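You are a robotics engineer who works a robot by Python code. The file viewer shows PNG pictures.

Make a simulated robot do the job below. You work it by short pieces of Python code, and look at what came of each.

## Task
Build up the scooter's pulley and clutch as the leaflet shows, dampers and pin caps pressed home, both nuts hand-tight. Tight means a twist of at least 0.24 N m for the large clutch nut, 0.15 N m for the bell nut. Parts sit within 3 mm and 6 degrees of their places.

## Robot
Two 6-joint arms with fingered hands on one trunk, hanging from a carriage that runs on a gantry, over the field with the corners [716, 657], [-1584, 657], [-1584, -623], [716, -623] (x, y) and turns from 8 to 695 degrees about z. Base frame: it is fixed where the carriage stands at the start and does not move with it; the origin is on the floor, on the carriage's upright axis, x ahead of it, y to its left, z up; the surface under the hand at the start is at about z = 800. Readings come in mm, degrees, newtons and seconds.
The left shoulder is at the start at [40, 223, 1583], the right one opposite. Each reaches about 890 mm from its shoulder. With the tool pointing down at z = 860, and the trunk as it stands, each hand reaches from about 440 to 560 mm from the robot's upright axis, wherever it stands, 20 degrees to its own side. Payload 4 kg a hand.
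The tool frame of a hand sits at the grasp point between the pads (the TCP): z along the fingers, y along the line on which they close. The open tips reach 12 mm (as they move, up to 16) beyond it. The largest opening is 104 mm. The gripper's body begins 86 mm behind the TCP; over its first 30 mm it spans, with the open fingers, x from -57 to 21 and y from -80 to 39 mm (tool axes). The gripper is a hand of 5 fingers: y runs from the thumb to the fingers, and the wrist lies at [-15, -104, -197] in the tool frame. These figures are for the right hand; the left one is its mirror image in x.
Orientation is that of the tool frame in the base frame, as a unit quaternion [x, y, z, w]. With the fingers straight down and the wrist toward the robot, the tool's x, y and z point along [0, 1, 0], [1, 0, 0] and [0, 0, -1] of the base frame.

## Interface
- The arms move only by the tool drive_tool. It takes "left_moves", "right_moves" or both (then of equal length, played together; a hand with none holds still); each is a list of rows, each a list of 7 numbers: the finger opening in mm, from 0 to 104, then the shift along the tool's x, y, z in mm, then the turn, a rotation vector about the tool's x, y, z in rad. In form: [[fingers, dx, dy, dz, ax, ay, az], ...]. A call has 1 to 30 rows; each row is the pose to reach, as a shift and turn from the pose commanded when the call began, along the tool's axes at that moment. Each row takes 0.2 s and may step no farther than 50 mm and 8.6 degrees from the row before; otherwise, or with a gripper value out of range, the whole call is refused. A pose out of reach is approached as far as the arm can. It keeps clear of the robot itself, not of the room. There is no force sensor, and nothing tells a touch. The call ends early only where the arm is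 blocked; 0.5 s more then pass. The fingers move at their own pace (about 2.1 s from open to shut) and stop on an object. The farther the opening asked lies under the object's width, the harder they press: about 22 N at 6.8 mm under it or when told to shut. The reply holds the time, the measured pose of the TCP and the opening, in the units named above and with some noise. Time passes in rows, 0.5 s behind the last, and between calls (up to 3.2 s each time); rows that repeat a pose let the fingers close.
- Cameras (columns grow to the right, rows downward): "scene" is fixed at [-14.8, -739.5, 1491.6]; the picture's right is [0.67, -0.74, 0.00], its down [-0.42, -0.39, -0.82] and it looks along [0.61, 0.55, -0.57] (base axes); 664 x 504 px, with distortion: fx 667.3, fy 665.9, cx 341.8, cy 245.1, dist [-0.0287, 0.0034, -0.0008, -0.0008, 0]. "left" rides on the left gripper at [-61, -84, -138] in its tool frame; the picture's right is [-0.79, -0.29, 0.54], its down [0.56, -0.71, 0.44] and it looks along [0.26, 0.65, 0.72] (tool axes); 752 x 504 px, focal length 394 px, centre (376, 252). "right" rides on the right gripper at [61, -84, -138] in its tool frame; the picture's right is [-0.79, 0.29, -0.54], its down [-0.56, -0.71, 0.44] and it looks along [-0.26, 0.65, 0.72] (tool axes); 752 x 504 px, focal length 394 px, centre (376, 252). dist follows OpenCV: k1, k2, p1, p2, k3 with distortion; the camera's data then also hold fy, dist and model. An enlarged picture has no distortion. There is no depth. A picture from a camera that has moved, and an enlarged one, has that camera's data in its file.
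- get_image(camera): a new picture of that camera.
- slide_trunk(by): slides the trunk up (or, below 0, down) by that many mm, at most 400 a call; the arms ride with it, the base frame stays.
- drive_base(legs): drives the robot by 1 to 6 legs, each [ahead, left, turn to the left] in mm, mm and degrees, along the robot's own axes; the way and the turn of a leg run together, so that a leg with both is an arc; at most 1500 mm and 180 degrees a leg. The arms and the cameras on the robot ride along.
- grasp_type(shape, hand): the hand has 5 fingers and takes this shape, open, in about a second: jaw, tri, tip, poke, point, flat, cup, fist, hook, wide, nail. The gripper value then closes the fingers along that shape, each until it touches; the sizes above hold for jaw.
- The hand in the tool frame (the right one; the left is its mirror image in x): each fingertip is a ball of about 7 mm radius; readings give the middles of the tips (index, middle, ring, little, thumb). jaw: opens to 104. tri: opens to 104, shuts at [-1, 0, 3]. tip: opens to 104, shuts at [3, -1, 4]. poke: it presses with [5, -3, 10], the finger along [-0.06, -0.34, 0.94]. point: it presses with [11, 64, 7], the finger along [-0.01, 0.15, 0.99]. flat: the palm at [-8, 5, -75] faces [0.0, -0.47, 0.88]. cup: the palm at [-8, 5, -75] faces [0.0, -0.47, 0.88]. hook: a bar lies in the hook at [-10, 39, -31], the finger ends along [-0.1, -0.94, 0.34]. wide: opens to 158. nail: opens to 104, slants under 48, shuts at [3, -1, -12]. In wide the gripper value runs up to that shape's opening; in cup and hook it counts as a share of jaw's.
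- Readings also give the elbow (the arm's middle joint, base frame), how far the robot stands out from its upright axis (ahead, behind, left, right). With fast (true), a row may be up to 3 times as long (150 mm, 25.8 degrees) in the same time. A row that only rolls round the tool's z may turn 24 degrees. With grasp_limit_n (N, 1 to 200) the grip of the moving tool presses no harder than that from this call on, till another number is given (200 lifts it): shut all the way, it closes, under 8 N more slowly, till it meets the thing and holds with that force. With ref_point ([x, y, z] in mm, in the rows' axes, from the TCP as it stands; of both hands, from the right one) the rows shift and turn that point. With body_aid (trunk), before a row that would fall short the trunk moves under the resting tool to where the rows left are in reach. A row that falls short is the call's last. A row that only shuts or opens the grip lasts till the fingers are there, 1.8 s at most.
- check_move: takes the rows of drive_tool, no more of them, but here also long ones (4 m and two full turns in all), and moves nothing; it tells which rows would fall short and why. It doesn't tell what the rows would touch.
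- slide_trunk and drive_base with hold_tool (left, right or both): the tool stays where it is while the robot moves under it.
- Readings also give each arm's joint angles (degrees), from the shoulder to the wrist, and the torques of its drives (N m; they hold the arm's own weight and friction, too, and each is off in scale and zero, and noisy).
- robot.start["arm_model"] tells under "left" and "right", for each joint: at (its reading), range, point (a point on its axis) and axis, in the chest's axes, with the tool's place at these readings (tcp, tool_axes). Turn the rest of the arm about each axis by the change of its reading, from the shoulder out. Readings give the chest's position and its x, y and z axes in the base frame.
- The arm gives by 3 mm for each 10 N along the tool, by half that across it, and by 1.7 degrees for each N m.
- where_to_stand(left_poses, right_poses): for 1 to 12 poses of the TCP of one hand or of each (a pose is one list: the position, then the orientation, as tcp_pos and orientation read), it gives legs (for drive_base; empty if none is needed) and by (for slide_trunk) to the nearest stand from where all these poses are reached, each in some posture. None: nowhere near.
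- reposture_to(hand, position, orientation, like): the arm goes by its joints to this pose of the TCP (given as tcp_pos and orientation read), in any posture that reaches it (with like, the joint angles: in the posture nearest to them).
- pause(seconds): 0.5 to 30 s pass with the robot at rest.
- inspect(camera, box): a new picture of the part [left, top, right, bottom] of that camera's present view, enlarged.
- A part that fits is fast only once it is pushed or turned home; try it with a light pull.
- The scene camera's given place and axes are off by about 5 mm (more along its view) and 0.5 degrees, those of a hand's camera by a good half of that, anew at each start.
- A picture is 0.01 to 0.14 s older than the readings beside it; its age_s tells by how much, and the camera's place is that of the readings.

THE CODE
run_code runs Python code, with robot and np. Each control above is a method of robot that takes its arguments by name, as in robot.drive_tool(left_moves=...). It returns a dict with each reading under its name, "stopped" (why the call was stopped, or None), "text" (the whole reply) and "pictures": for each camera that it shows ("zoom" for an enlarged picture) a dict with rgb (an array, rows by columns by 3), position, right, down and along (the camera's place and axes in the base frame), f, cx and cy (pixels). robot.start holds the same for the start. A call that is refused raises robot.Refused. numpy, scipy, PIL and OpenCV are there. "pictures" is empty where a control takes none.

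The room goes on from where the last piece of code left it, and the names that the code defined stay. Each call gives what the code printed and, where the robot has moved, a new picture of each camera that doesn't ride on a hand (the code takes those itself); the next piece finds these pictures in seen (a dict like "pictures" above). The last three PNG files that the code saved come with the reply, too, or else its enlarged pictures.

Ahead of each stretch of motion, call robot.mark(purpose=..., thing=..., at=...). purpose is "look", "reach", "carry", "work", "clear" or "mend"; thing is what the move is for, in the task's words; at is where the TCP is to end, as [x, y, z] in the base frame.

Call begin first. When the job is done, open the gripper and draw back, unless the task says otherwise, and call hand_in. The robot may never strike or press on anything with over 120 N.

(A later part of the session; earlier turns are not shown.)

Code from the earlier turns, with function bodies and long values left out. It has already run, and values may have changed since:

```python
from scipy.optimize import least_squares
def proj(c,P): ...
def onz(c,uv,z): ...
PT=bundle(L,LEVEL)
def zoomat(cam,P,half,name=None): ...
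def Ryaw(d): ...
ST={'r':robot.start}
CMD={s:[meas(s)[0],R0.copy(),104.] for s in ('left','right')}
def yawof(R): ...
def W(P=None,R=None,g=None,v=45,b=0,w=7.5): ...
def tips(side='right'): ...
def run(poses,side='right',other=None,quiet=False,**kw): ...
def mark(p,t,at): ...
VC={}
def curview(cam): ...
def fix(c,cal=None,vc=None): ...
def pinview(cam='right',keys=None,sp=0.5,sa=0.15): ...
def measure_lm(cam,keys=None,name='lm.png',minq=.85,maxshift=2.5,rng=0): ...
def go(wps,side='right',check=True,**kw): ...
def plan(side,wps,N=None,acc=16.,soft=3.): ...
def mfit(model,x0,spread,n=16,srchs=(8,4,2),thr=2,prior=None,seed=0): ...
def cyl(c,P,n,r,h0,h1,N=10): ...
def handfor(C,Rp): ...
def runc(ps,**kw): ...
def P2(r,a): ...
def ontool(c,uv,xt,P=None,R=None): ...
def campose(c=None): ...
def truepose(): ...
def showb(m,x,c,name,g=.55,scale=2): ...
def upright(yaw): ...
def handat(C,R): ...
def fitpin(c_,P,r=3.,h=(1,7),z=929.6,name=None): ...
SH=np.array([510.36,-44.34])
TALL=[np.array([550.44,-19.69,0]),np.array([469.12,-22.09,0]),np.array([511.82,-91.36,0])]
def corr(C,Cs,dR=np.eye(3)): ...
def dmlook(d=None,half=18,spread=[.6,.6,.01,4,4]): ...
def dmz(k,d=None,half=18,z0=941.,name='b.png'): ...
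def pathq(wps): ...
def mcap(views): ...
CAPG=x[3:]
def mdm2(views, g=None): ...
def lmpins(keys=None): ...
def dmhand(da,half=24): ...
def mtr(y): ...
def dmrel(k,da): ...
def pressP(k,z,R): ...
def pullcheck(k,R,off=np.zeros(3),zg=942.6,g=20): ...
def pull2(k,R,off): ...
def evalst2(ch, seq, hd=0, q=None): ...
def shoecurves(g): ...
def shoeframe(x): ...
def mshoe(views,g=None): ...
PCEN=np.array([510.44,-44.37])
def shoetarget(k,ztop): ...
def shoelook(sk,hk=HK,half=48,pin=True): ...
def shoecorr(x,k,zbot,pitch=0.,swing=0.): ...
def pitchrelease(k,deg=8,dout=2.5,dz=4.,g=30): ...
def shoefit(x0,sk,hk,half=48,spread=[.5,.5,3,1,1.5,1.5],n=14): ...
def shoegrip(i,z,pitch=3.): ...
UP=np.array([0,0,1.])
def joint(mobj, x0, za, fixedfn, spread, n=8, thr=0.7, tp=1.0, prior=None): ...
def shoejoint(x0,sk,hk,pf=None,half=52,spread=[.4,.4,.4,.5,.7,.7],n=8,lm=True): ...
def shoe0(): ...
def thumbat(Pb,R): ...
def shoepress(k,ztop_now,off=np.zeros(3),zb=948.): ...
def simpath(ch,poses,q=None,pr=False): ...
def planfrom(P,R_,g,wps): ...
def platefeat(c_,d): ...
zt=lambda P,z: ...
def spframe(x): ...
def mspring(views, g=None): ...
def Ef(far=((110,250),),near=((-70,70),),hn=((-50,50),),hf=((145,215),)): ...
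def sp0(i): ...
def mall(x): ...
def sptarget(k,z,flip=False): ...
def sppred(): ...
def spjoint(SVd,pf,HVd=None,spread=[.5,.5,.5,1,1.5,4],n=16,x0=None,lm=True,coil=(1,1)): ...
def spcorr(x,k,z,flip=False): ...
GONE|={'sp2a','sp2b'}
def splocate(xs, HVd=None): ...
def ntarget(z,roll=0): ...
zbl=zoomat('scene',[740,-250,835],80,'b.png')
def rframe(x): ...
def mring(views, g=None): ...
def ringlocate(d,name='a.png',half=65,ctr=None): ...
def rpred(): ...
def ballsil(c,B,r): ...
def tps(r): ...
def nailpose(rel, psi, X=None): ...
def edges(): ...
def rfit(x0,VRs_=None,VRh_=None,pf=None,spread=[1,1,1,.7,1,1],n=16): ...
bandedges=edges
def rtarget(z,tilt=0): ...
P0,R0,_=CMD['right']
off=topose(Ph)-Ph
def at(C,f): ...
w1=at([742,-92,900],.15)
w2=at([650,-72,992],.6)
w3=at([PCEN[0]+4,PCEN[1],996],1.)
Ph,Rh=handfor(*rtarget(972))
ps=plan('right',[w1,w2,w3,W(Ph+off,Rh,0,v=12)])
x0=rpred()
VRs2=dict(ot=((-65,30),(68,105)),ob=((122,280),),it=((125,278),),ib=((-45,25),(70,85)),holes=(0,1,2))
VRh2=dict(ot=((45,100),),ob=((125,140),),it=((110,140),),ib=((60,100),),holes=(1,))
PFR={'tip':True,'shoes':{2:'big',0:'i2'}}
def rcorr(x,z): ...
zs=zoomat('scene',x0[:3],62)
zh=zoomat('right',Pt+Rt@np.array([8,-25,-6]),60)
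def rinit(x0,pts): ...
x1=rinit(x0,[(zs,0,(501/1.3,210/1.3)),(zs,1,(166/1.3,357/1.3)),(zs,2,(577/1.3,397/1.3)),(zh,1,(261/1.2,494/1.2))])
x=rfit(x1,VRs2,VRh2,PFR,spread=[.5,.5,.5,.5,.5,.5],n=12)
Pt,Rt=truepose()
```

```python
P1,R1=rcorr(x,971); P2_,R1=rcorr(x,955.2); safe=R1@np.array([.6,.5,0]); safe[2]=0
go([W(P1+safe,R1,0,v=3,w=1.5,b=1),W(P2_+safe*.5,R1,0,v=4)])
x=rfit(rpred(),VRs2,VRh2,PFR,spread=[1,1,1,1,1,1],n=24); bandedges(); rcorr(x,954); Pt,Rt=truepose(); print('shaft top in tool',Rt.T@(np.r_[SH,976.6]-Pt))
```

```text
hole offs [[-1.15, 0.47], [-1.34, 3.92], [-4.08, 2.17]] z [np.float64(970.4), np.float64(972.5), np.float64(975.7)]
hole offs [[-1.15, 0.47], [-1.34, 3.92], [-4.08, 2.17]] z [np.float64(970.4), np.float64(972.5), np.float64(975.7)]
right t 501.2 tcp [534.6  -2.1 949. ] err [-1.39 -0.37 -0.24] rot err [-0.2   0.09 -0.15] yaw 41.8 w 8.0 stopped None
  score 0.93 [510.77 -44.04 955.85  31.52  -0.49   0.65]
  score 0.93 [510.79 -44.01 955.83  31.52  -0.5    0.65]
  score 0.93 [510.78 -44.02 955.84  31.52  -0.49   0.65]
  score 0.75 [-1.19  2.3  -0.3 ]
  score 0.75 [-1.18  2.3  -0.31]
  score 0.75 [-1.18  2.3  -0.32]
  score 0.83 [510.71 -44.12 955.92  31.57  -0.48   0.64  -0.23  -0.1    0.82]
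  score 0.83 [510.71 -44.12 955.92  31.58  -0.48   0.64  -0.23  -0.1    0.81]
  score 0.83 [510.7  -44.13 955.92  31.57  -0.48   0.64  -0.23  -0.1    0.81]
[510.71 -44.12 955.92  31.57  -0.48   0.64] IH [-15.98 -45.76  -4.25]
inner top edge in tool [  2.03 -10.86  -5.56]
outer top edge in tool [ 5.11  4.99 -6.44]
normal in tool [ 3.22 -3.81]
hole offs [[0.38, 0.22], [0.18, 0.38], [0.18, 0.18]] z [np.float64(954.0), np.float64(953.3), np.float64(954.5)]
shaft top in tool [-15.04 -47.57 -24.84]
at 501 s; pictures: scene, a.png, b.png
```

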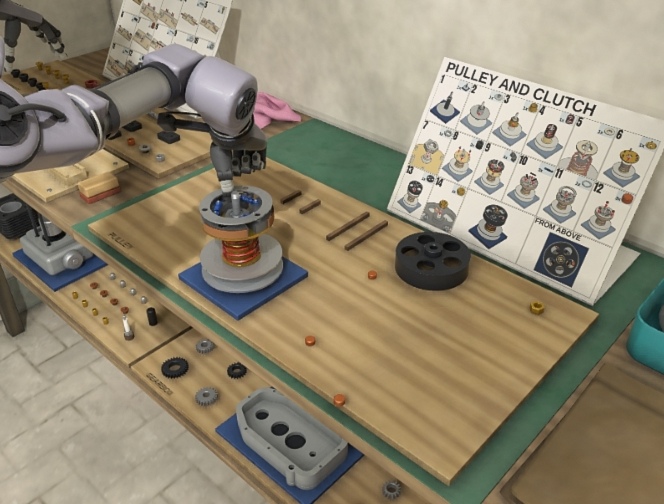

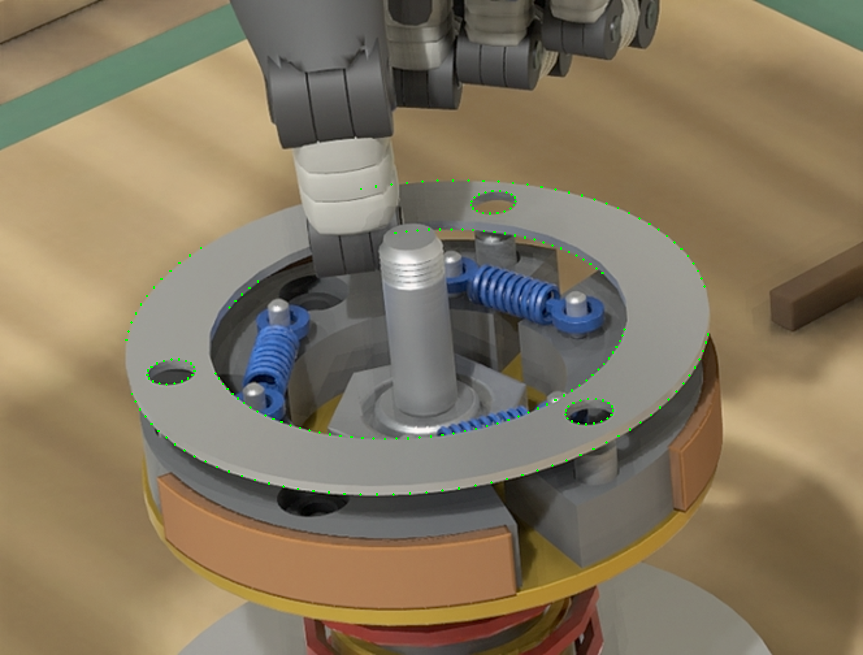

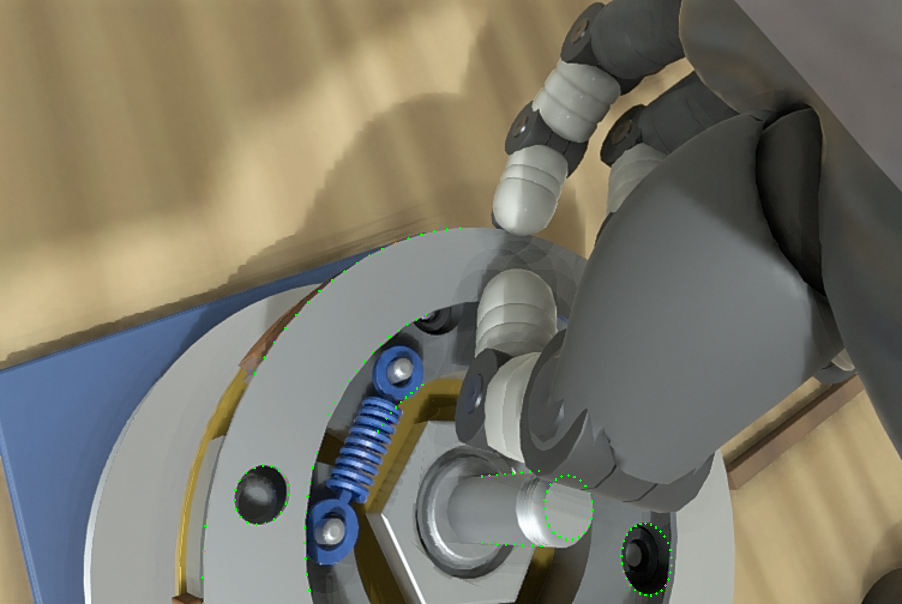

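```python
P1,R1=rcorr(x,952.5); P2_,R1=rcorr(x,947.3)
go([W(P1,R1,0,v=2,w=1),W(P2_,R1,0,v=1.6)])
x=rfit(rpred(),VRs2,VRh2,PFR,spread=[1,1,1,1,1,1],n=24); bandedges(); rcorr(x,947); Pt,Rt=truepose(); print('shaft top in tool',Rt.T@(np.r_[SH,976.6]-Pt))
```

```text
hole offs [[0.38, 0.22], [0.18, 0.38], [0.18, 0.18]] z [np.float64(954.0), np.float64(953.3), np.float64(954.5)]
hole offs [[0.38, 0.22], [0.18, 0.38], [0.18, 0.18]] z [np.float64(954.0), np.float64(953.3), np.float64(954.5)]
right t 502.6 tcp [533.   -2.1 939.6] err [-2.59 -0.24 -1.26] rot err [ 0.01  0.11 -0.44] yaw 41.7 w 8.5 stopped None
  score 0.82 [510.92 -44.5  947.57  32.57  -0.82   0.5 ]
  score 0.82 [510.82 -44.63 947.67  32.67  -0.81   0.51]
  score 0.81 [510.79 -44.68 947.71  32.66  -0.81   0.52]
  score 0.77 [-0.92  1.15 -1.03]
  score 0.77 [-0.91  1.15 -1.07]
  score 0.77 [-0.91  1.15 -1.09]
  score 0.73 [510.95 -44.47 947.55  32.72  -0.82   0.5   -0.2   -0.04   0.86]
  score 0.73 [510.95 -44.48 947.56  32.71  -0.82   0.5   -0.2   -0.05   0.85]
  score 0.73 [510.95 -44.47 947.55  32.71  -0.82   0.5   -0.2   -0.04   0.86]
[510.95 -44.47 947.55  32.72  -0.82   0.5 ] IH [-17.   -45.29  -4.79]
inner top edge in tool [  2.1  -10.95  -5.78]
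outer top edge in tool [ 5.06  5.06 -6.69]
normal in tool [ 4.31 -4.04]
hole offs [[0.12, 0.67], [-0.01, -0.8], [1.36, -0.13]] z [np.float64(945.9), np.float64(944.8), np.float64(946.0)]
shaft top in tool [-14.8  -47.55 -33.68]
at 503 s; pictures: scene, a.png, b.png
```

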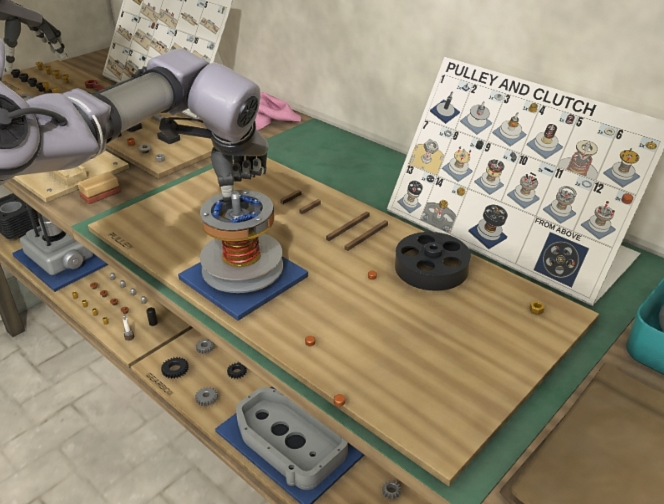

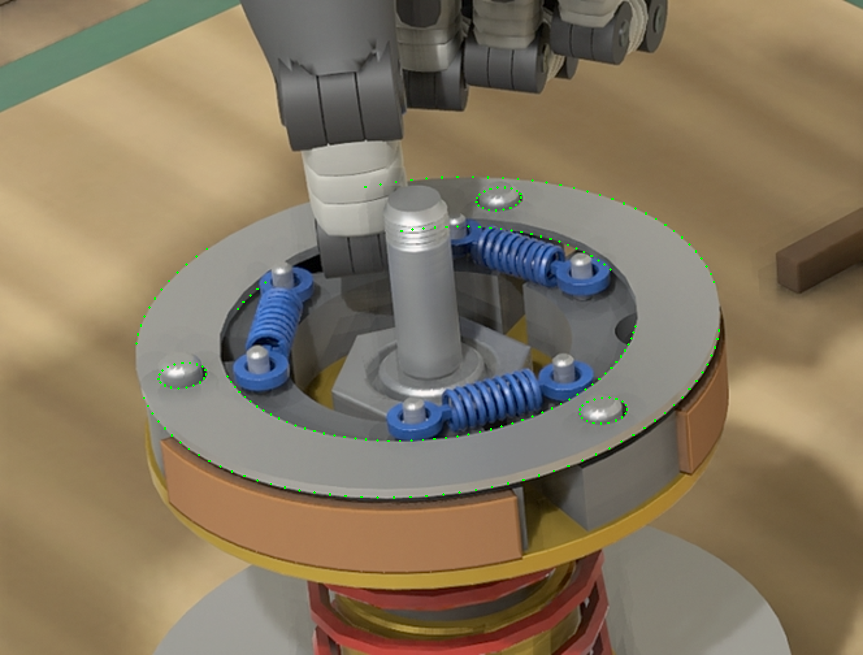

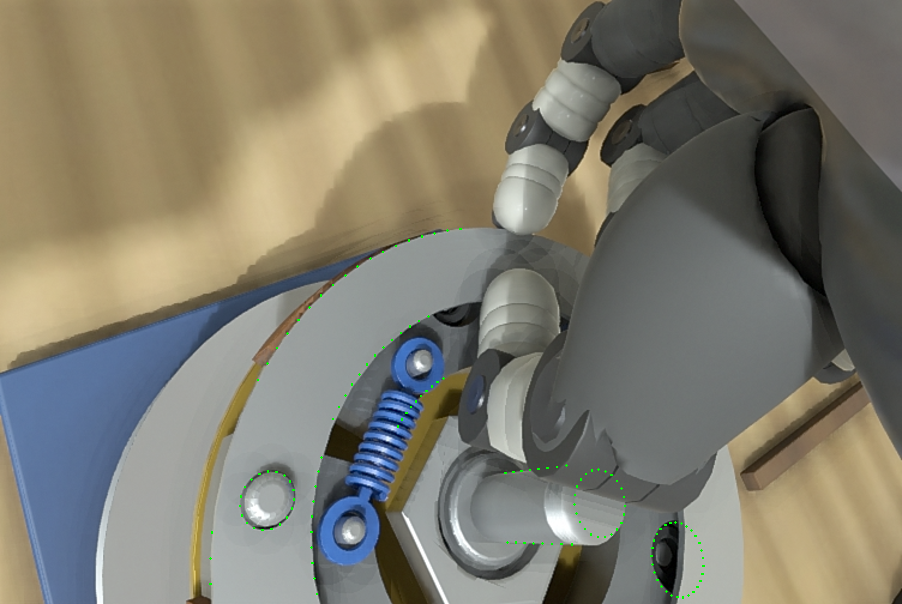

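```python
P,R,_=CMD['right']; ex=R[:,0].copy(); ex[2]=0
mark('clear','ring',P+ex*4+[0,0,50])
run([(P+ex*.3,R,12),(P+ex*1.,R,18),(P+ex*1.5,R,18),(P+ex*1.5,R,18)])
go([W(P+ex*2+[0,0,14],R,18,v=7,b=5),W(P+ex*5+[0,0,50],Ryaw(40),18,v=20)])
zs=zoomat('scene',np.r_[SH,948],60,'a.png'); zh=zoomat('right',np.r_[SH,948],60,'b.png')
```

```text
right t 504.2 tcp [533.8  -1.8 939.7] err [-0.79 -1.05 -1.16] rot err [-0.18 -0.05 -0.18] yaw 41.9 w 19.5 stopped None
right t 506.9 tcp [530.3   2.3 990.9] err [-1.96  0.44  0.04] rot err [-0.08  0.08  0.16] yaw 4.1 w 18.5 stopped None
at 507 s; pictures: scene, a.png, b.png
```

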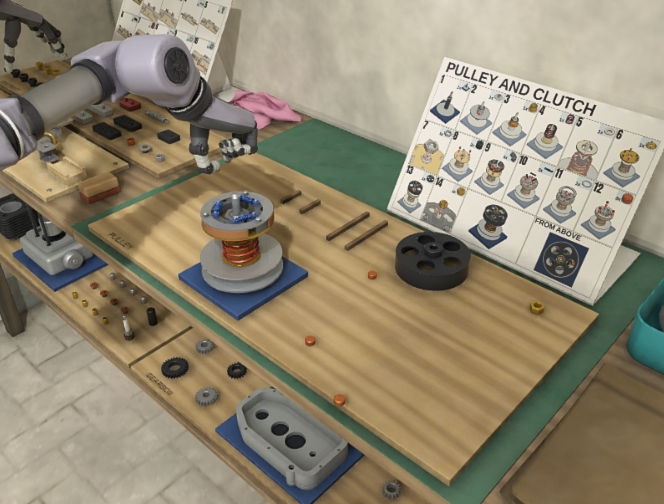

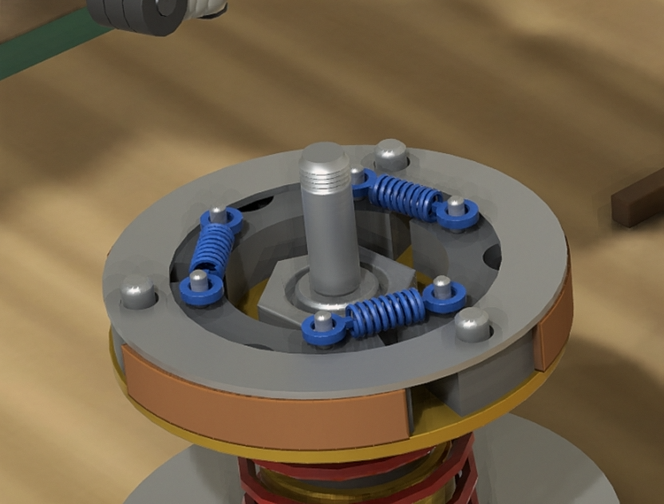

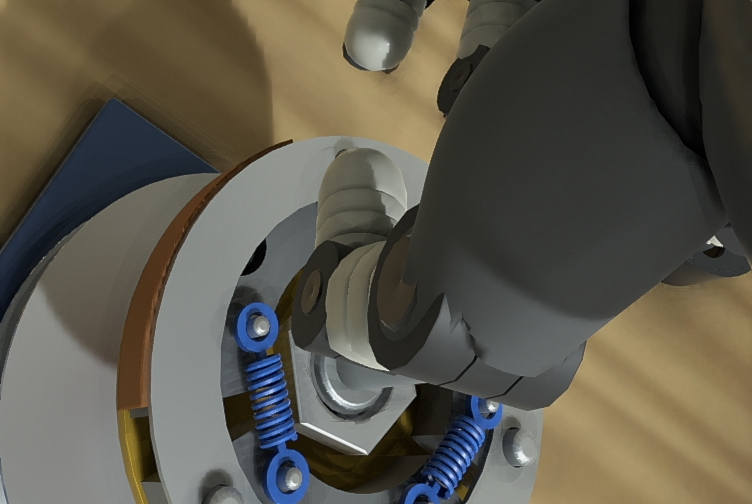

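```python
print(R0)
R0=np.array([[0,1.,0],[1,0,0],[0,0,-1]]); print(yawof(Ryaw(40)))
import types,dis
def gl(co):
    s={i.argval for i in dis.get_instructions(co) if i.opname=='LOAD_GLOBAL'}
    for k_ in co.co_consts:
        if isinstance(k_,types.CodeType): s|=gl(k_)
    return s
use={}
for nm_,f_ in list(globals().items()):
    if isinstance(f_,types.FunctionType) and f_.__code__.co_filename.startswith('code'):
        for g_ in gl(f_.__code__):
            if g_ in globals() and not callable(globals()[g_]) and not isinstance(globals()[g_],types.ModuleType): use.setdefault(g_,[]).append(nm_)
for g_,v_ in sorted(use.items()): print(g_,v_[:6],end='; ')
VRs3=dict(ot=((-65,-10),(10,105)),ob=((122,280),),it=((135,150),(195,205),(255,278)),ib=((50,65),),holes=())
m=mring([(zs,VRs3)]); xr=mfit(m,np.r_[PCEN,945.43,31.7,0,0],[.5,.5,.5,0,.3,.3],n=12,thr=.7,prior=[.5,.5,50,.1,50,50]); showb(m,xr,zs,'a.png',g=.8,scale=1.3)
```

```text
[[ 0.59  0.81  0.  ]
 [ 0.81 -0.59  0.  ]
 [ 0.    0.   -1.  ]]
40.0
AM ['fk', 'ik', 'yawrange', 'm3']; CAL ['fix', 'bundle']; CMD ['zoom', 'plan', 'torows', 'report', 'run', 'grip']; CPOS ['campose']; CROT ['campose']; CUR ['full']; DG ['dmlook', 'dmz', 'mdm2']; GA ['shoegrip', 'shoecorr', 'pitchrelease']; GB ['ringlocate']; GONE ['measure_lm']; HM ['measure_lm']; HV ['spjoint']; IDX ['ik', 'margin', 'm3']; IH ['platefit', 'handfor', 'predict', 'upright', 'handat', 'sppred']; KN ['bundle']; L ['bundle', 'measure_lm', 'two', 'pinview', 'dropview']; LEVEL ['bundle']; LOG ['run', 'curview', 'base', 'trunk', 'shape', 'holdmove']; NC ['nutpose', 'stroke']; OB ['res']; PCEN ['shoepress', 'platefeat', 'rtarget']; PRESSC ['pressP']; PT ['bundle', 'measure_lm', 'two', 'pinview', 'platefeat', 'sp0']; R0 ['Ryaw']; RAD ['measure_lm']; RG ['m', 'margin', 'mring'];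 SEAT ['platefeat']; SGd ['mshoe']; SH ['ms', 'pol', 'mt_', 'platecorr', 'nutstate', 'nutz']; SHOE ['shoegrip']; SLA ['shoetarget', 'shoecorr', 'pitchrelease', 'shoepress']; SPG ['mspring']; SPM ['sp0']; SPT ['sptarget', 'spcorr']; ST ['meas', 'report', 'tips', 'run', 'ikcheck', 'base']; SZ ['mall']; TALL ['shoetarget', 'shoecorr', 'platefeat', 'rcorr']; UP ['platefeat']; VC ['fix', 'bundle', 'pinview', 'dropview', 'truepose', 'f']; VRh ['rfit']; VRs ['rfit']; XP ['mtr']; XR ['ringlocate', 'nailpose']; ZP ['mtr', 'platefeat']; ZT ['res']; a ['mc', 'platefit']; c ['mc', 'platefit']; ks ['mall']; off ['at']; pins ['dmz', 'mtr', 'pressP', 'pullcheck', 'pull2', 'shoecorr']; robot ['zoom', 'full', 'run', 'mark', 'chk', 'base']; s ['ms']; tp ['mt2']; y ['mt2']; za_ ['mp']; zc_ ['mp']; zr ['mtr']; zsh ['mt_'];   score 0.93 [510.57 -44.92 945.4   31.7    0.    -0.03]
  score 0.93 [510.59 -44.89 945.38  31.7   -0.    -0.04]
  score 0.93 [510.64 -44.83 945.33  31.7   -0.    -0.04]
at 507 s; pictures: a.png
```

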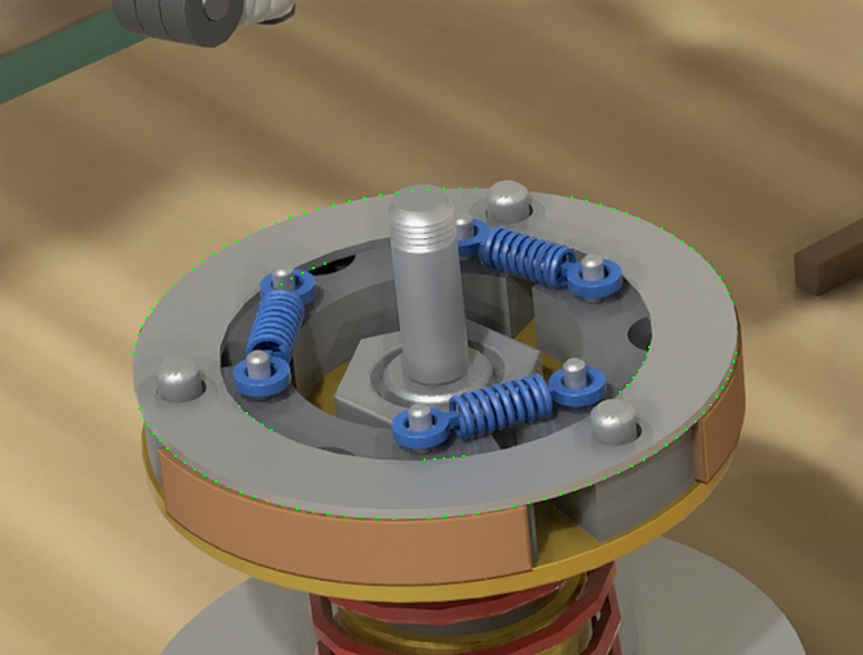

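```python
print(CAPG); print([k for k in PT if 'cap' in k],{k:PT[k] for k in PT if 'cap' in k})
CP=[(654.8,-197.05),(475.4,-231.5),(421.5,-338.3)]
for st in [(228,333,1462),(228,333,1440),(205,280,1440),(180,280,1440),(160,260,1440),(200,240,1440)]:
    print(st,'caps',[evalst2(st,[((*p,812),y) for y in (-30,20,60,100)])[0] for p in CP],'pins',[evalst2(st,[((*TALL[k][:2],z),y) for z in (942,975)])[0] for k,y in ((0,-25),(2,-25),(2,20),(1,60),(1,100),(1,-70))])
za=zoomat('scene',[*CP[0],818],14,'a.png'); zb=zoomat('scene',[*CP[1],818],14,'b.png'); zc=zoomat('scene',[*CP[2],818],20,'c.png')
```

```text
[7.48 6.76 7.5 ]
['cap1', 'cap2', 'cap3'] {'cap1': array([ 654.79, -197.05,  821.4 ]), 'cap2': array([ 475.36, -231.48,  821.53]), 'cap3': array([ 421.5, -338.3,  821.4])}
(228, 333, 1462) caps [[26, 32, -24, -52], [13, 28, 28, -8], [3, -8, -36, -47]] pins [[13, 15], [26, 21], [20, 9], [22, 10], [30, -28], [0, -1]]
(228, 333, 1440) caps [[28, 39, -14, -42], [16, 25, 38, 17], [2, 16, -26, -38]] pins [[14, 16], [23, 17], [14, -15], [16, -4], [26, -14], [0, -1]]
(205, 280, 1440) caps [[22, 33, -2, -33], [24, 23, 50, 25], [6, 33, -2, -16]] pins [[-1, -1], [21, 15], [21, 17], [16, 11], [24, 19], [-14, -17]]
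(180, 280, 1440) caps [[21, 32, -12, -44], [26, 26, 47, 24], [10, 35, -6, -21]] pins [[0, -1], [19, 18], [23, 18], [19, 14], [21, 22], [-13, -15]]
(160, 260, 1440) caps [[18, 29, -14, -47], [29, 29, 45, 24], [14, 32, 14, -17]] pins [[-5, -6], [13, 15], [24, 18], [20, 15], [16, 16], [-17, -19]]
(200, 240, 1440) caps [[17, 29, 28, -22], [28, 23, 47, 27], [11, 25, 36, 17]] pins [[-11, -13], [8, 9], [18, 13], [14, 9], [18, 16], [-13, -22]]
at 507 s; pictures: a.png, b.png, c.png
```

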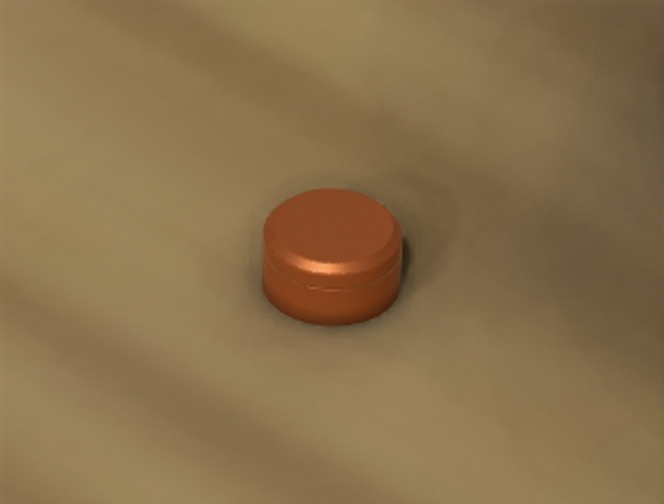

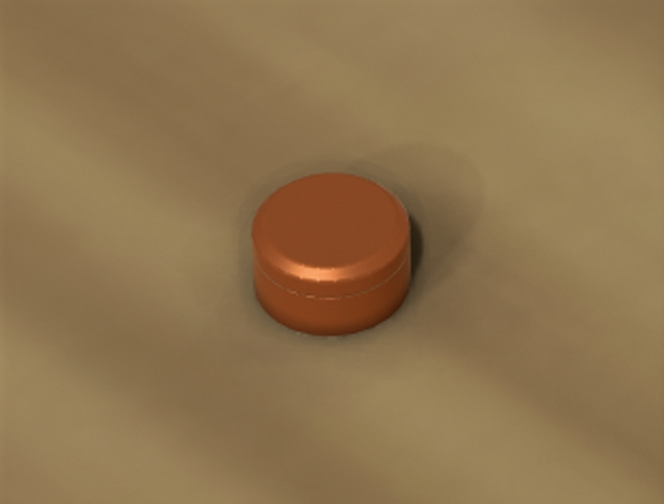

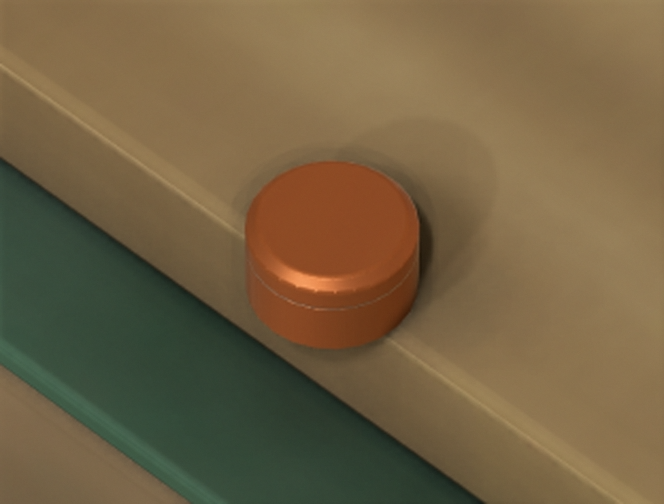

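```python
def mpin(c_,P,h0=1.,h1=3.3):
    return cyl(c_,np.r_[P[:2],945.43],UP,4,h0,h1,N=8)
zs=zoomat('scene',np.r_[SH,948],60)
def mp3(y):
    o=[]
    for k in range(3):
        P=np.r_[PCEN+y[:2],0]+P2(47.0,31.68+120*k+y[2]); o+=mpin(zs,P)
    return o
print([np.round(np.r_[PCEN,0]+P2(47.0,31.68+120*k)-TALL[k],2) for k in range(3)])
y=mfit(mp3,np.zeros(3),[.3,.3,1],n=10,thr=.7,prior=[.3,.3,5]); showb(mp3,y,zs,'c.png',g=.8,scale=1.3)
CIH=np.array([3.6,-2.2,0])
def capT(k,yaw,z=810.3):
    R=Ryaw(yaw); P=np.r_[CP[k],0]-R@CIH; P[2]=z; return P,R
Tc,Rc=capT(0,-25)
mark('reach','first pin cap',Tc); GONE.add('cap1') if isinstance(GONE,set) else GONE.append('cap1')
P,R,_=CMD['right']
ps=plan('right',[W([610,-70,985],Ryaw(-8),24,v=45,b=50),W(Tc+[-2,4,70],Ryaw(-22),26,v=45,b=30),W(Tc+[1.3,.8,14],Rc,26,v=22)])
for p in ps: print(np.round(p[0]),end=' ')
runc(ps)
za=zoomat('right',[*CP[0],818],24,'a.png'); zb=zoomat('scene',[*CP[0],824],28,'b.png')
```

```text
[array([-0.,  0.,  0.]), array([-0.05,  0.02,  0.  ]), array([-0.  ,  0.01,  0.  ])]
  score 0.68 [ 0.72 -0.37  0.77]
  score 0.64 [ 0.91 -0.13  0.76]
  score 0.64 [ 0.87 -0.17  0.77]
[538.  -3. 990.] [554. -18. 989.] [581. -43. 987.] [607. -76. 976.] [ 623. -109.  953.] [ 634. -141.  927.] [ 645. -172.  901.] [ 651. -191.  879.] [ 654. -198.  860.] [ 656. -199.  841.] [ 656. -200.  831.] [ 656. -200.  826.] [ 657. -200.  824.] right t 509.9 tcp [ 655.5 -200.6  826.2] err [-1.07 -0.16  1.9 ] rot err [-0.2  -0.54  0.25] yaw -24.8 w 24.3 stopped None
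at 510 s; pictures: scene, c.png, a.png, b.png
```

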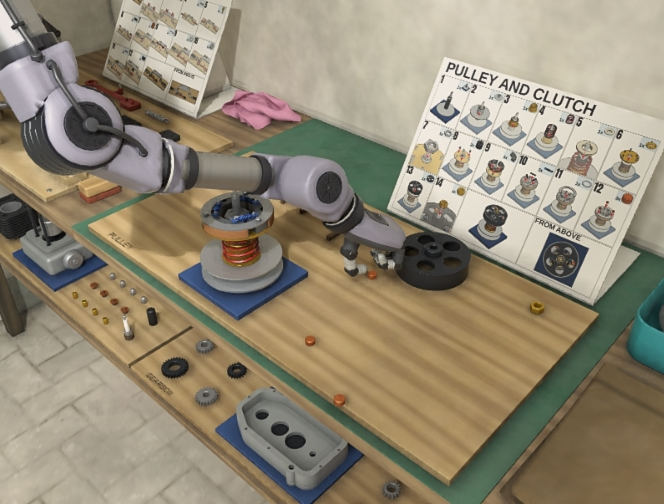

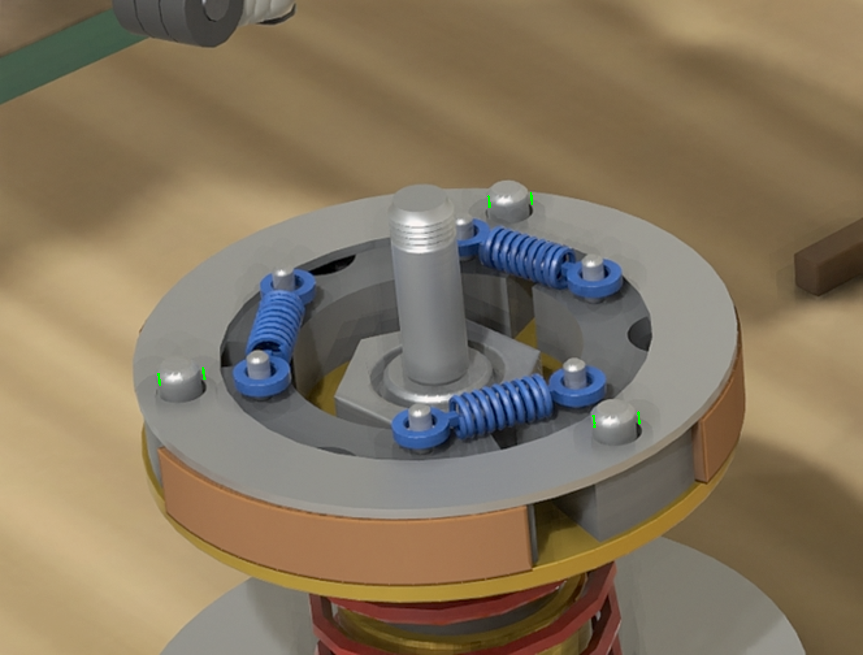

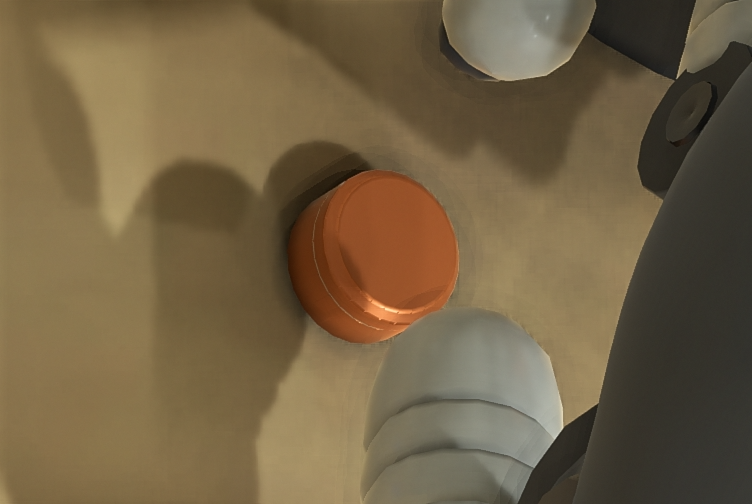

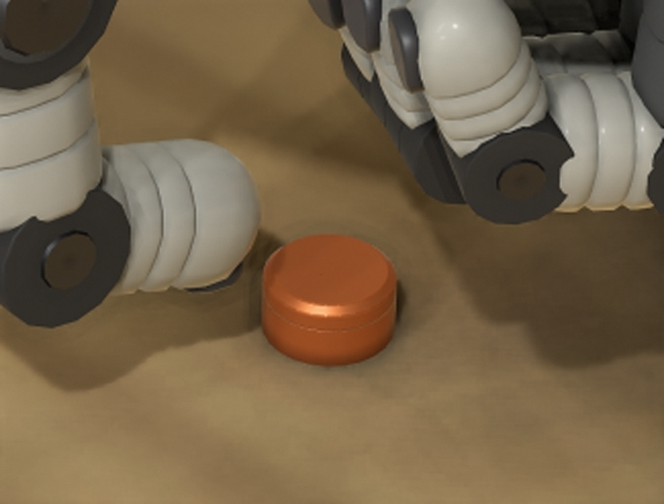

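```python
def mbell(views,G):
    def m(x):
        C,Rr=rframe(x); o=[]; n=Rr[:,2]
        for c_,d in views:
            v=fix(c_)['position']-C; ex=v-n*(v@n); ex/=np.linalg.norm(ex); ey=np.cross(n,ex)
            for key,r,h in (('top',G['R'],0),('bot',G['R'],-G['H']),('hubtop',G['Rh'],G['hh']),('hubbase',G['Rh'],0),('bore',G['Rb'],G['hh'])):
                for a0,a1 in d.get(key,()):
                    a=np.radians(np.linspace(a0,a1,max(6,int((a1-a0)/(3 if r>30 else 9))))); o.append((c_,C+h*n+r*(np.cos(a)[:,None]*ex+np.sin(a)[:,None]*ey)))
            for s_ in d.get('side',()): o.append(cyl(c_,C,n,G['R'],-G['H']+2,-2,N=10)[s_])
            for s_ in d.get('hubside',()): o.append(cyl(c_,C,n,G['Rh'],1,G['hh']-1.5,N=6)[s_])
            for k in d.get('win',()):
                a=np.radians(np.linspace(0,360,36)); o.append((c_,C+(np.c_[G['Rw']*np.cos(a),G['Rw']*np.sin(a),0*a]+P2(G['rw'],72*k))@Rr.T))
        return o
    return m
fb=fix(zbl)
print(onz(fb,(365,429),813.6),onz(fb,(365,350),845),onz(fb,(330,123),845),onz(fb,(151,235),845),onz(fb,(541,245),845),onz(fb,(348,203),858),[onz(fb,uv,845)[:2].round(1).tolist() for uv in [(225,224),(307,298),(446,281),(442,197),(310,165)]])
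znow=zoomat('scene',[705,-228,835],60,'a.png'); Pt,Rt=truepose(); zh=zoomat('right',Pt+Rt@np.array([5,40,-15]),55,'b.png')
```

```text
[ 697.04 -296.33  813.6 ] [ 694.54 -294.85  845.  ] [ 786.51 -214.58  845.  ] [ 697.11 -210.33  845.  ] [ 775.93 -304.11  845.  ] [ 737.81 -255.89  858.  ] [[717.6, -223.9], [703.8, -266.4], [740.0, -292.9], [776.5, -266.2], [762.4, -224.2]]
at 510 s; pictures: a.png, b.png
```

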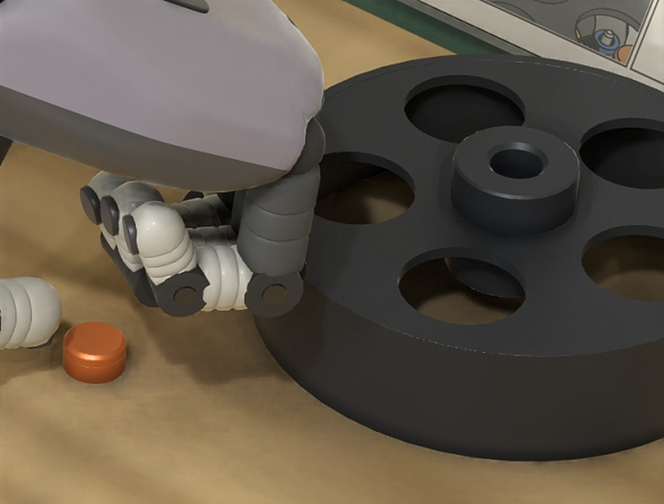

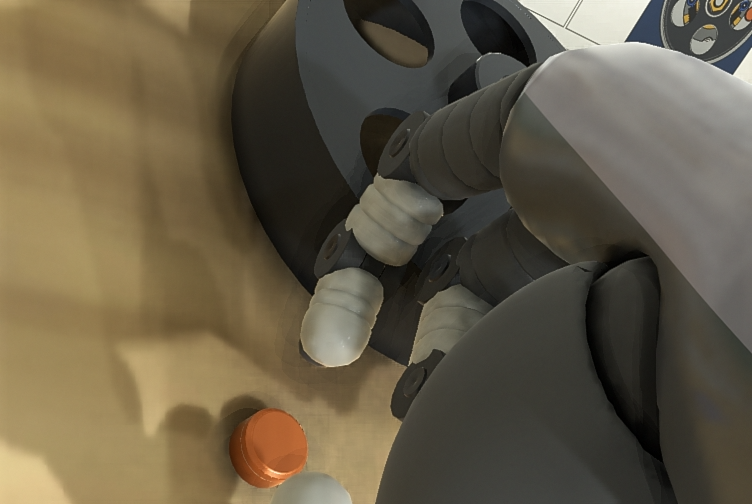

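```python
def bg(y): return dict(R=y[3],H=y[2]-813.6,Rh=y[4],hh=y[5],Rb=y[6],rw=y[7],Rw=y[8])
VB=dict(top=((100,260),(-70,70)),bot=((-80,80),),side=(0,1),hubside=(0,1),hubtop=((100,260),),bore=((0,360),),win=(0,1,2,3,4))
def mb0(y): return mbell([(zbl,VB)],bg(y))(np.r_[y[:3],y[9],0,0])
yb=mfit(mb0,np.r_[739,-254,843.6,61.5,14,12,7,38,14.5,-90],[1,1,1,1,.5,1,.3,.5,.5,2],n=30,thr=.5); showb(mb0,yb,zbl,'a.png',g=.6,scale=1.4)
BG=bg(yb); XB=np.r_[yb[:3],yb[9],0,0]; print(BG,XB)
m=mbell([(znow,dict(top=((-50,70),(150,230)),bot=((-60,60),),hubside=(0,1),hubtop=((100,260),),bore=((0,360),),win=(3,4)))],BG)
y=mfit(lambda y:m(np.r_[y[:2],XB[2],y[2],0,0]),np.r_[XB[:2],XB[3]],[1,1,1],n=10,thr=.5); showb(m,np.r_[y[:2],XB[2],y[2],0,0],znow,'b.png',g=.6,scale=1.2)
print('bell in tool',Rt.T@(XB[:3]-Pt))
for n_,uv,xs in [('DIP',(331,247),(14,15.5)),('PIP',(401,143),(16,18)),('DIP bottom',(315,278),(15,))]: print(n_,[np.round(ontool(zh,uv,xt,Pt,Rt),1).tolist() for xt in xs])
print(tips())
```

```text
score 0.89 [ 741.12 -253.89  844.36   61.5    15.46   10.06    6.17   38.05   14.89  -89.99]
  score 0.89 [ 741.11 -253.89  844.37   61.5    15.46   10.06    6.17   38.05   14.89  -89.99]
  score 0.89 [ 741.12 -253.89  844.36   61.5    15.45   10.07    6.16   38.05   14.89  -89.99]
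{'R': np.float64(61.50471232751469), 'H': np.float64(30.756650298361933), 'Rh': np.float64(15.45672095429002), 'hh': np.float64(10.059635909846907), 'Rb': np.float64(6.169105808118208), 'rw': np.float64(38.053715454923484), 'Rw': np.float64(14.88902921113448)} [ 741.12 -253.89  844.36  -89.99    0.      0.  ]
  score 0.75 [ 741.05 -254.04  -89.99]
  score 0.75 [ 741.05 -254.04  -89.98]
  score 0.75 [ 741.05 -254.04  -89.99]
bell in tool [-12.39 100.92 -18.  ]
DIP [[14.0, 36.3, -11.8], [15.5, 32.6, -15.8]]
PIP [[16.0, 52.5, -33.0], [18.0, 46.7, -37.6]]
DIP bottom [[15.0, 26.0, -12.4]]
[[  7.6  16.8 -13.4]
 [-10.   -4.  -48.6]
 [-26.1  -6.9 -55.7]
 [-42.  -10.1 -62. ]
 [ -0.1 -20.6 -13. ]]
at 510 s; pictures: a.png, b.png
```

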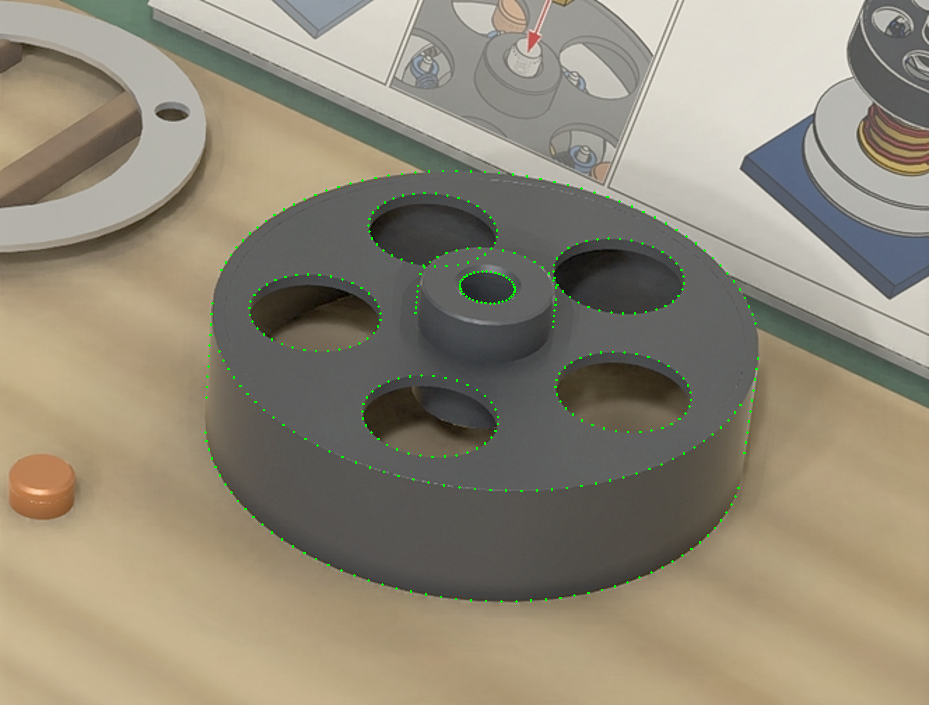

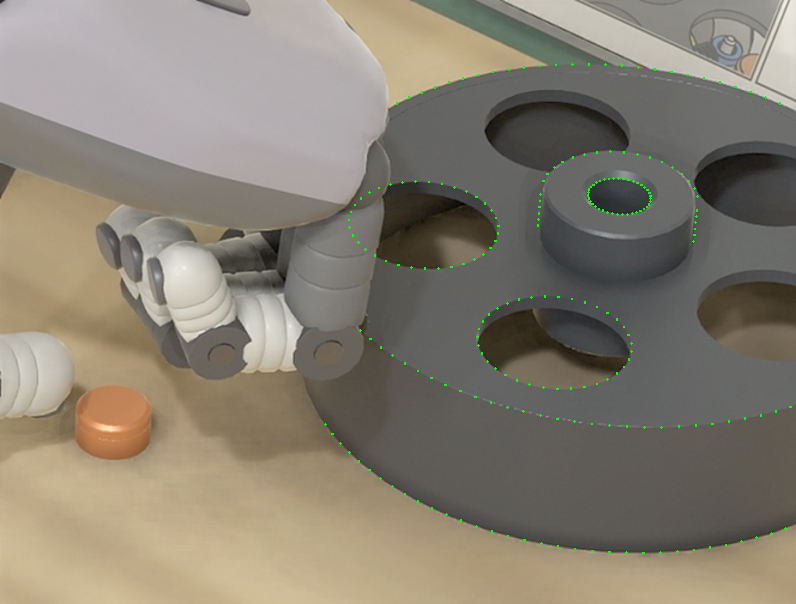

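```python
for n_,uv,xs in [('little PIP',(272,293),(-49,-51,-53)),('little PIP bottom',(272,317),(-51,)),('little DIP',(185,296),(-48,-50,-52)),('little DIP bottom',(183,317),(-50,)),('ring DIP bottom',(140,298),(-33,)),('mid DIP',(105,255),(-5,))]: print(n_,[np.round(ontool(znow,uv,xt,Pt,Rt),1).tolist() for xt in xs])
for n_,uv,xs in [('mid PIP',(441,265),(-2,-3.5)),('mid DIP',(413,383),(-2,-3.5))]: print(n_,[np.round(ontool(zh,uv,xt,Pt,Rt),1).tolist() for xt in xs])
zq=zoomat('scene',Pt+Rt@np.array([-25,12,-35]),30,'a.png')
ch=ST['r']['chest position']
print([(y,evalst2(ch,[((*CP[0],811),y),((*CP[0],850),y)])[0]) for y in (-100,-90,-80,20,30,40,50)])
print([(y,evalst2(ch,[((*TALL[0][:2],942),y),((*TALL[0][:2],970),y)])[0]) for y in (-70,-58,-45,-30,-10)])
```

```text
little PIP [[-49.0, 17.1, -40.1], [-51.0, 16.0, -41.8], [-53.0, 14.9, -43.5]]
little PIP bottom [[-51.0, 16.3, -34.9]]
little DIP [[-48.0, -4.3, -45.0], [-50.0, -5.3, -46.7], [-52.0, -6.3, -48.4]]
little DIP bottom [[-50.0, -5.6, -40.9]]
ring DIP bottom [[-33.0, -7.9, -35.0]]
mid DIP [[-5.0, -3.3, -26.6]]
mid PIP [[-2.0, 31.7, -31.3], [-3.5, 34.4, -28.7]]
mid DIP [[-2.0, 1.5, -32.8], [-3.5, 3.5, -30.2]]
[(-100, [18, 19]), (-90, [18, 20]), (-80, [19, 21]), (20, [31, 40]), (30, [19, 39]), (40, [-7, 30]), (50, [-16, 16])]
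[(-70, [0, 0]), (-58, [2, 2]), (-45, [6, 6]), (-30, [12, 13]), (-10, [21, 20])]
at 510 s; pictures: a.png
```

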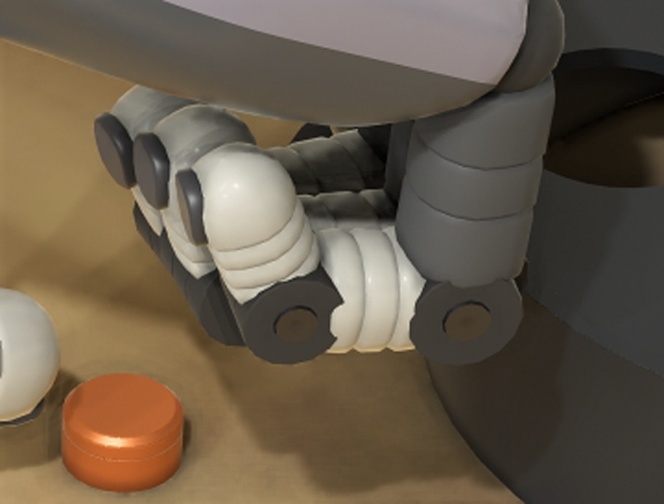

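```python
Tc,Rc=capT(0,-88); P,R,_=CMD['right']
mark('reach','first pin cap',Tc)
go([W(P+[-4,2.5,11],Ryaw(-32),26,v=12,b=4),W(Tc+[0,2,26],Ryaw(-75),26,v=15,b=5),W(Tc+[1.2,.6,13],Rc,26,v=10)])
def caplocate(k,d=None):
    za=zoomat('right',[*CP[k],818],24); m=mcap([(za,d or dict(far=((110,235),),bot=((-60,80),),side=(0,1)))]); X=np.r_[CP[k],821.4]; v=curview('right')
    t=mfit(lambda t:m(np.r_[X-t,7.48,7.7,6.75]),np.zeros(3),[1.5,1.5,1],n=24,thr=.7,prior=[3,3,1.]); VC[v]=VC.get(v,np.zeros(6))+np.r_[t,0,0,0]
    showb(m,np.r_[X,7.48,7.7,6.75],za,'a.png',g=.8,scale=1.1); Pt,Rt=truepose(); print('tcp',Pt,'cap top in tool',Rt.T@(X-Pt),tips()[[0,4]].tolist()); return Pt,Rt
Pt,Rt=caplocate(0); zb=zoomat('scene',[*CP[0],830],45,'b.png'); print('bell in tool',Rt.T@(XB[:3]-Pt))
```

```text
right t 512.9 tcp [ 650.8 -199.8  823.8] err [-1.68 -1.03  0.5 ] rot err [-0.12  0.34 -0.28] yaw -88.3 w 27.6 stopped None
  score 0.77 [ 1.11 -1.11  0.88]
  score 0.76 [ 1.12 -1.09  0.91]
  score 0.74 [ 1.12 -1.08  0.92]
tcp [ 651.69 -199.98  824.04] cap top in tool [ 3.2  -2.84  2.63] [[7.9, 19.1, -11.7], [-0.1, -20.6, -13.0]]
bell in tool [ 87.71  56.56 -20.62]
at 513 s; pictures: scene, a.png, b.png
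```

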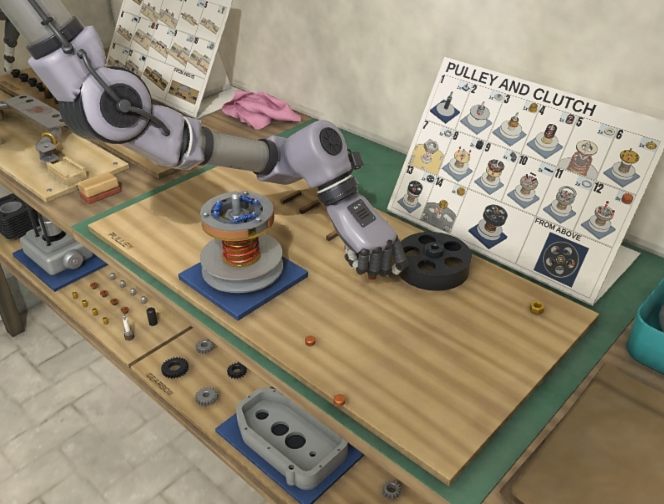

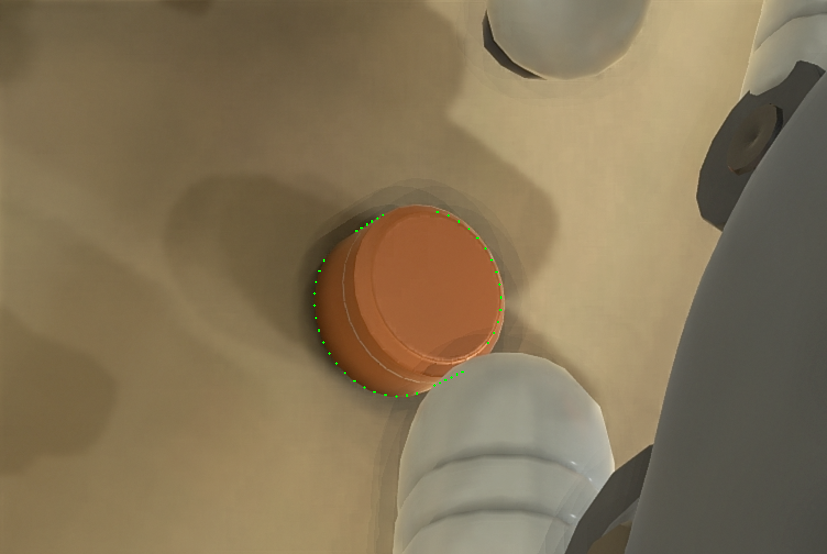

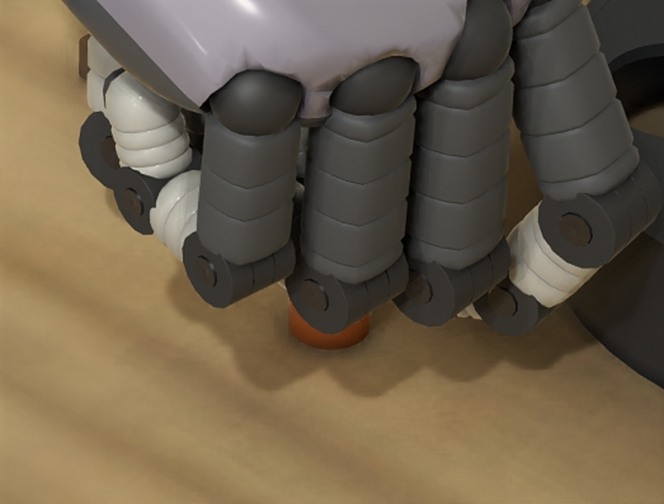

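```python
CG=dict(R=7.48,H=7.75,ch=1.1)
def mcap2(views):
    def m(x):
        C=np.array(x[:3]); n=np.array([np.tan(np.radians(x[3])),np.tan(np.radians(x[4])),1.]); n/=np.linalg.norm(n); o=[]
        for c_,d in views:
            v=fix(c_)['position']-C; ex=v-n*(v@n); ex/=np.linalg.norm(ex); ey=np.cross(n,ex)
            for key,r,h in (('far',CG['R'],-CG['ch']),('top',CG['R']-CG['ch'],0),('bot',CG['R'],-CG['H']),('seam',CG['R'],-3.1)):
                for a0,a1 in d.get(key,()):
                    a=np.radians(np.linspace(a0,a1,max(5,int((a1-a0)/7)))); o.append((c_,C+h*n+r*(np.cos(a)[:,None]*ex+np.sin(a)[:,None]*ey)))
            cy=cyl(c_,C,n,CG['R'],-CG['H']+.8,-1.8,N=7)
            for s_ in d.get('side',()): o.append(cy[s_])
        return o
    return m
def caplocate(k,d=None):
    za=zoomat('right',[*CP[k],818],22); m=mcap2([(za,d or dict(far=((120,265),),bot=((-80,55),),side=(0,1)))]); X=np.r_[CP[k],821.4]; v=curview('right')
    t=mfit(lambda t:m(np.r_[X-t,0,0]),np.zeros(3),[1.5,1.5,1],n=24,thr=.7,prior=[3,3,1.]); VC[v]=VC.get(v,np.zeros(6))+np.r_[t,0,0,0]
    showb(m,np.r_[X,0,0],za,'a.png',g=.8,scale=1.1); Pt,Rt=truepose(); print('tcp',Pt,'cap top in tool',Rt.T@(X-Pt),tips()[[0,4]].tolist()); return Pt,Rt
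VC.pop(curview('right'),None); g_=measure_lm('right',name=None,maxshift=4,rng=3,minq=.93); print(g_)
if g_: pinview(sp=.8,sa=.12)
Pt,Rt=caplocate(0)
```

```text
{}
  score 0.78 [ 0.55 -2.03 -0.98]
  score 0.78 [ 0.55 -2.05 -1.  ]
  score 0.68 [ 1.04 -1.22  0.58]
tcp [ 651.14 -200.9   822.19] cap top in tool [ 3.78 -3.74  0.77] [[7.9, 19.1, -11.7], [-0.1, -20.6, -13.0]]
at 513 s; pictures: a.png
```

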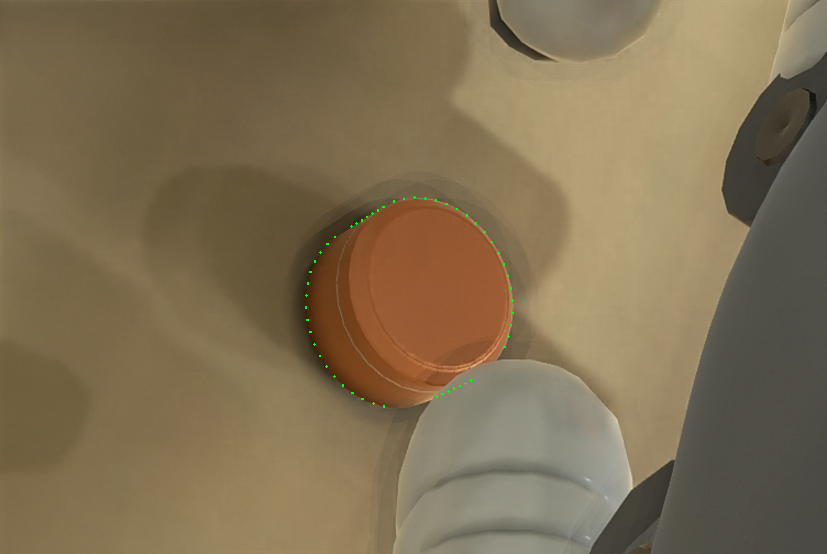

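```python
zbh=zoomat('right',XB[:3],70,'b.png')
```

```text
at 513 s; pictures: b.png
```

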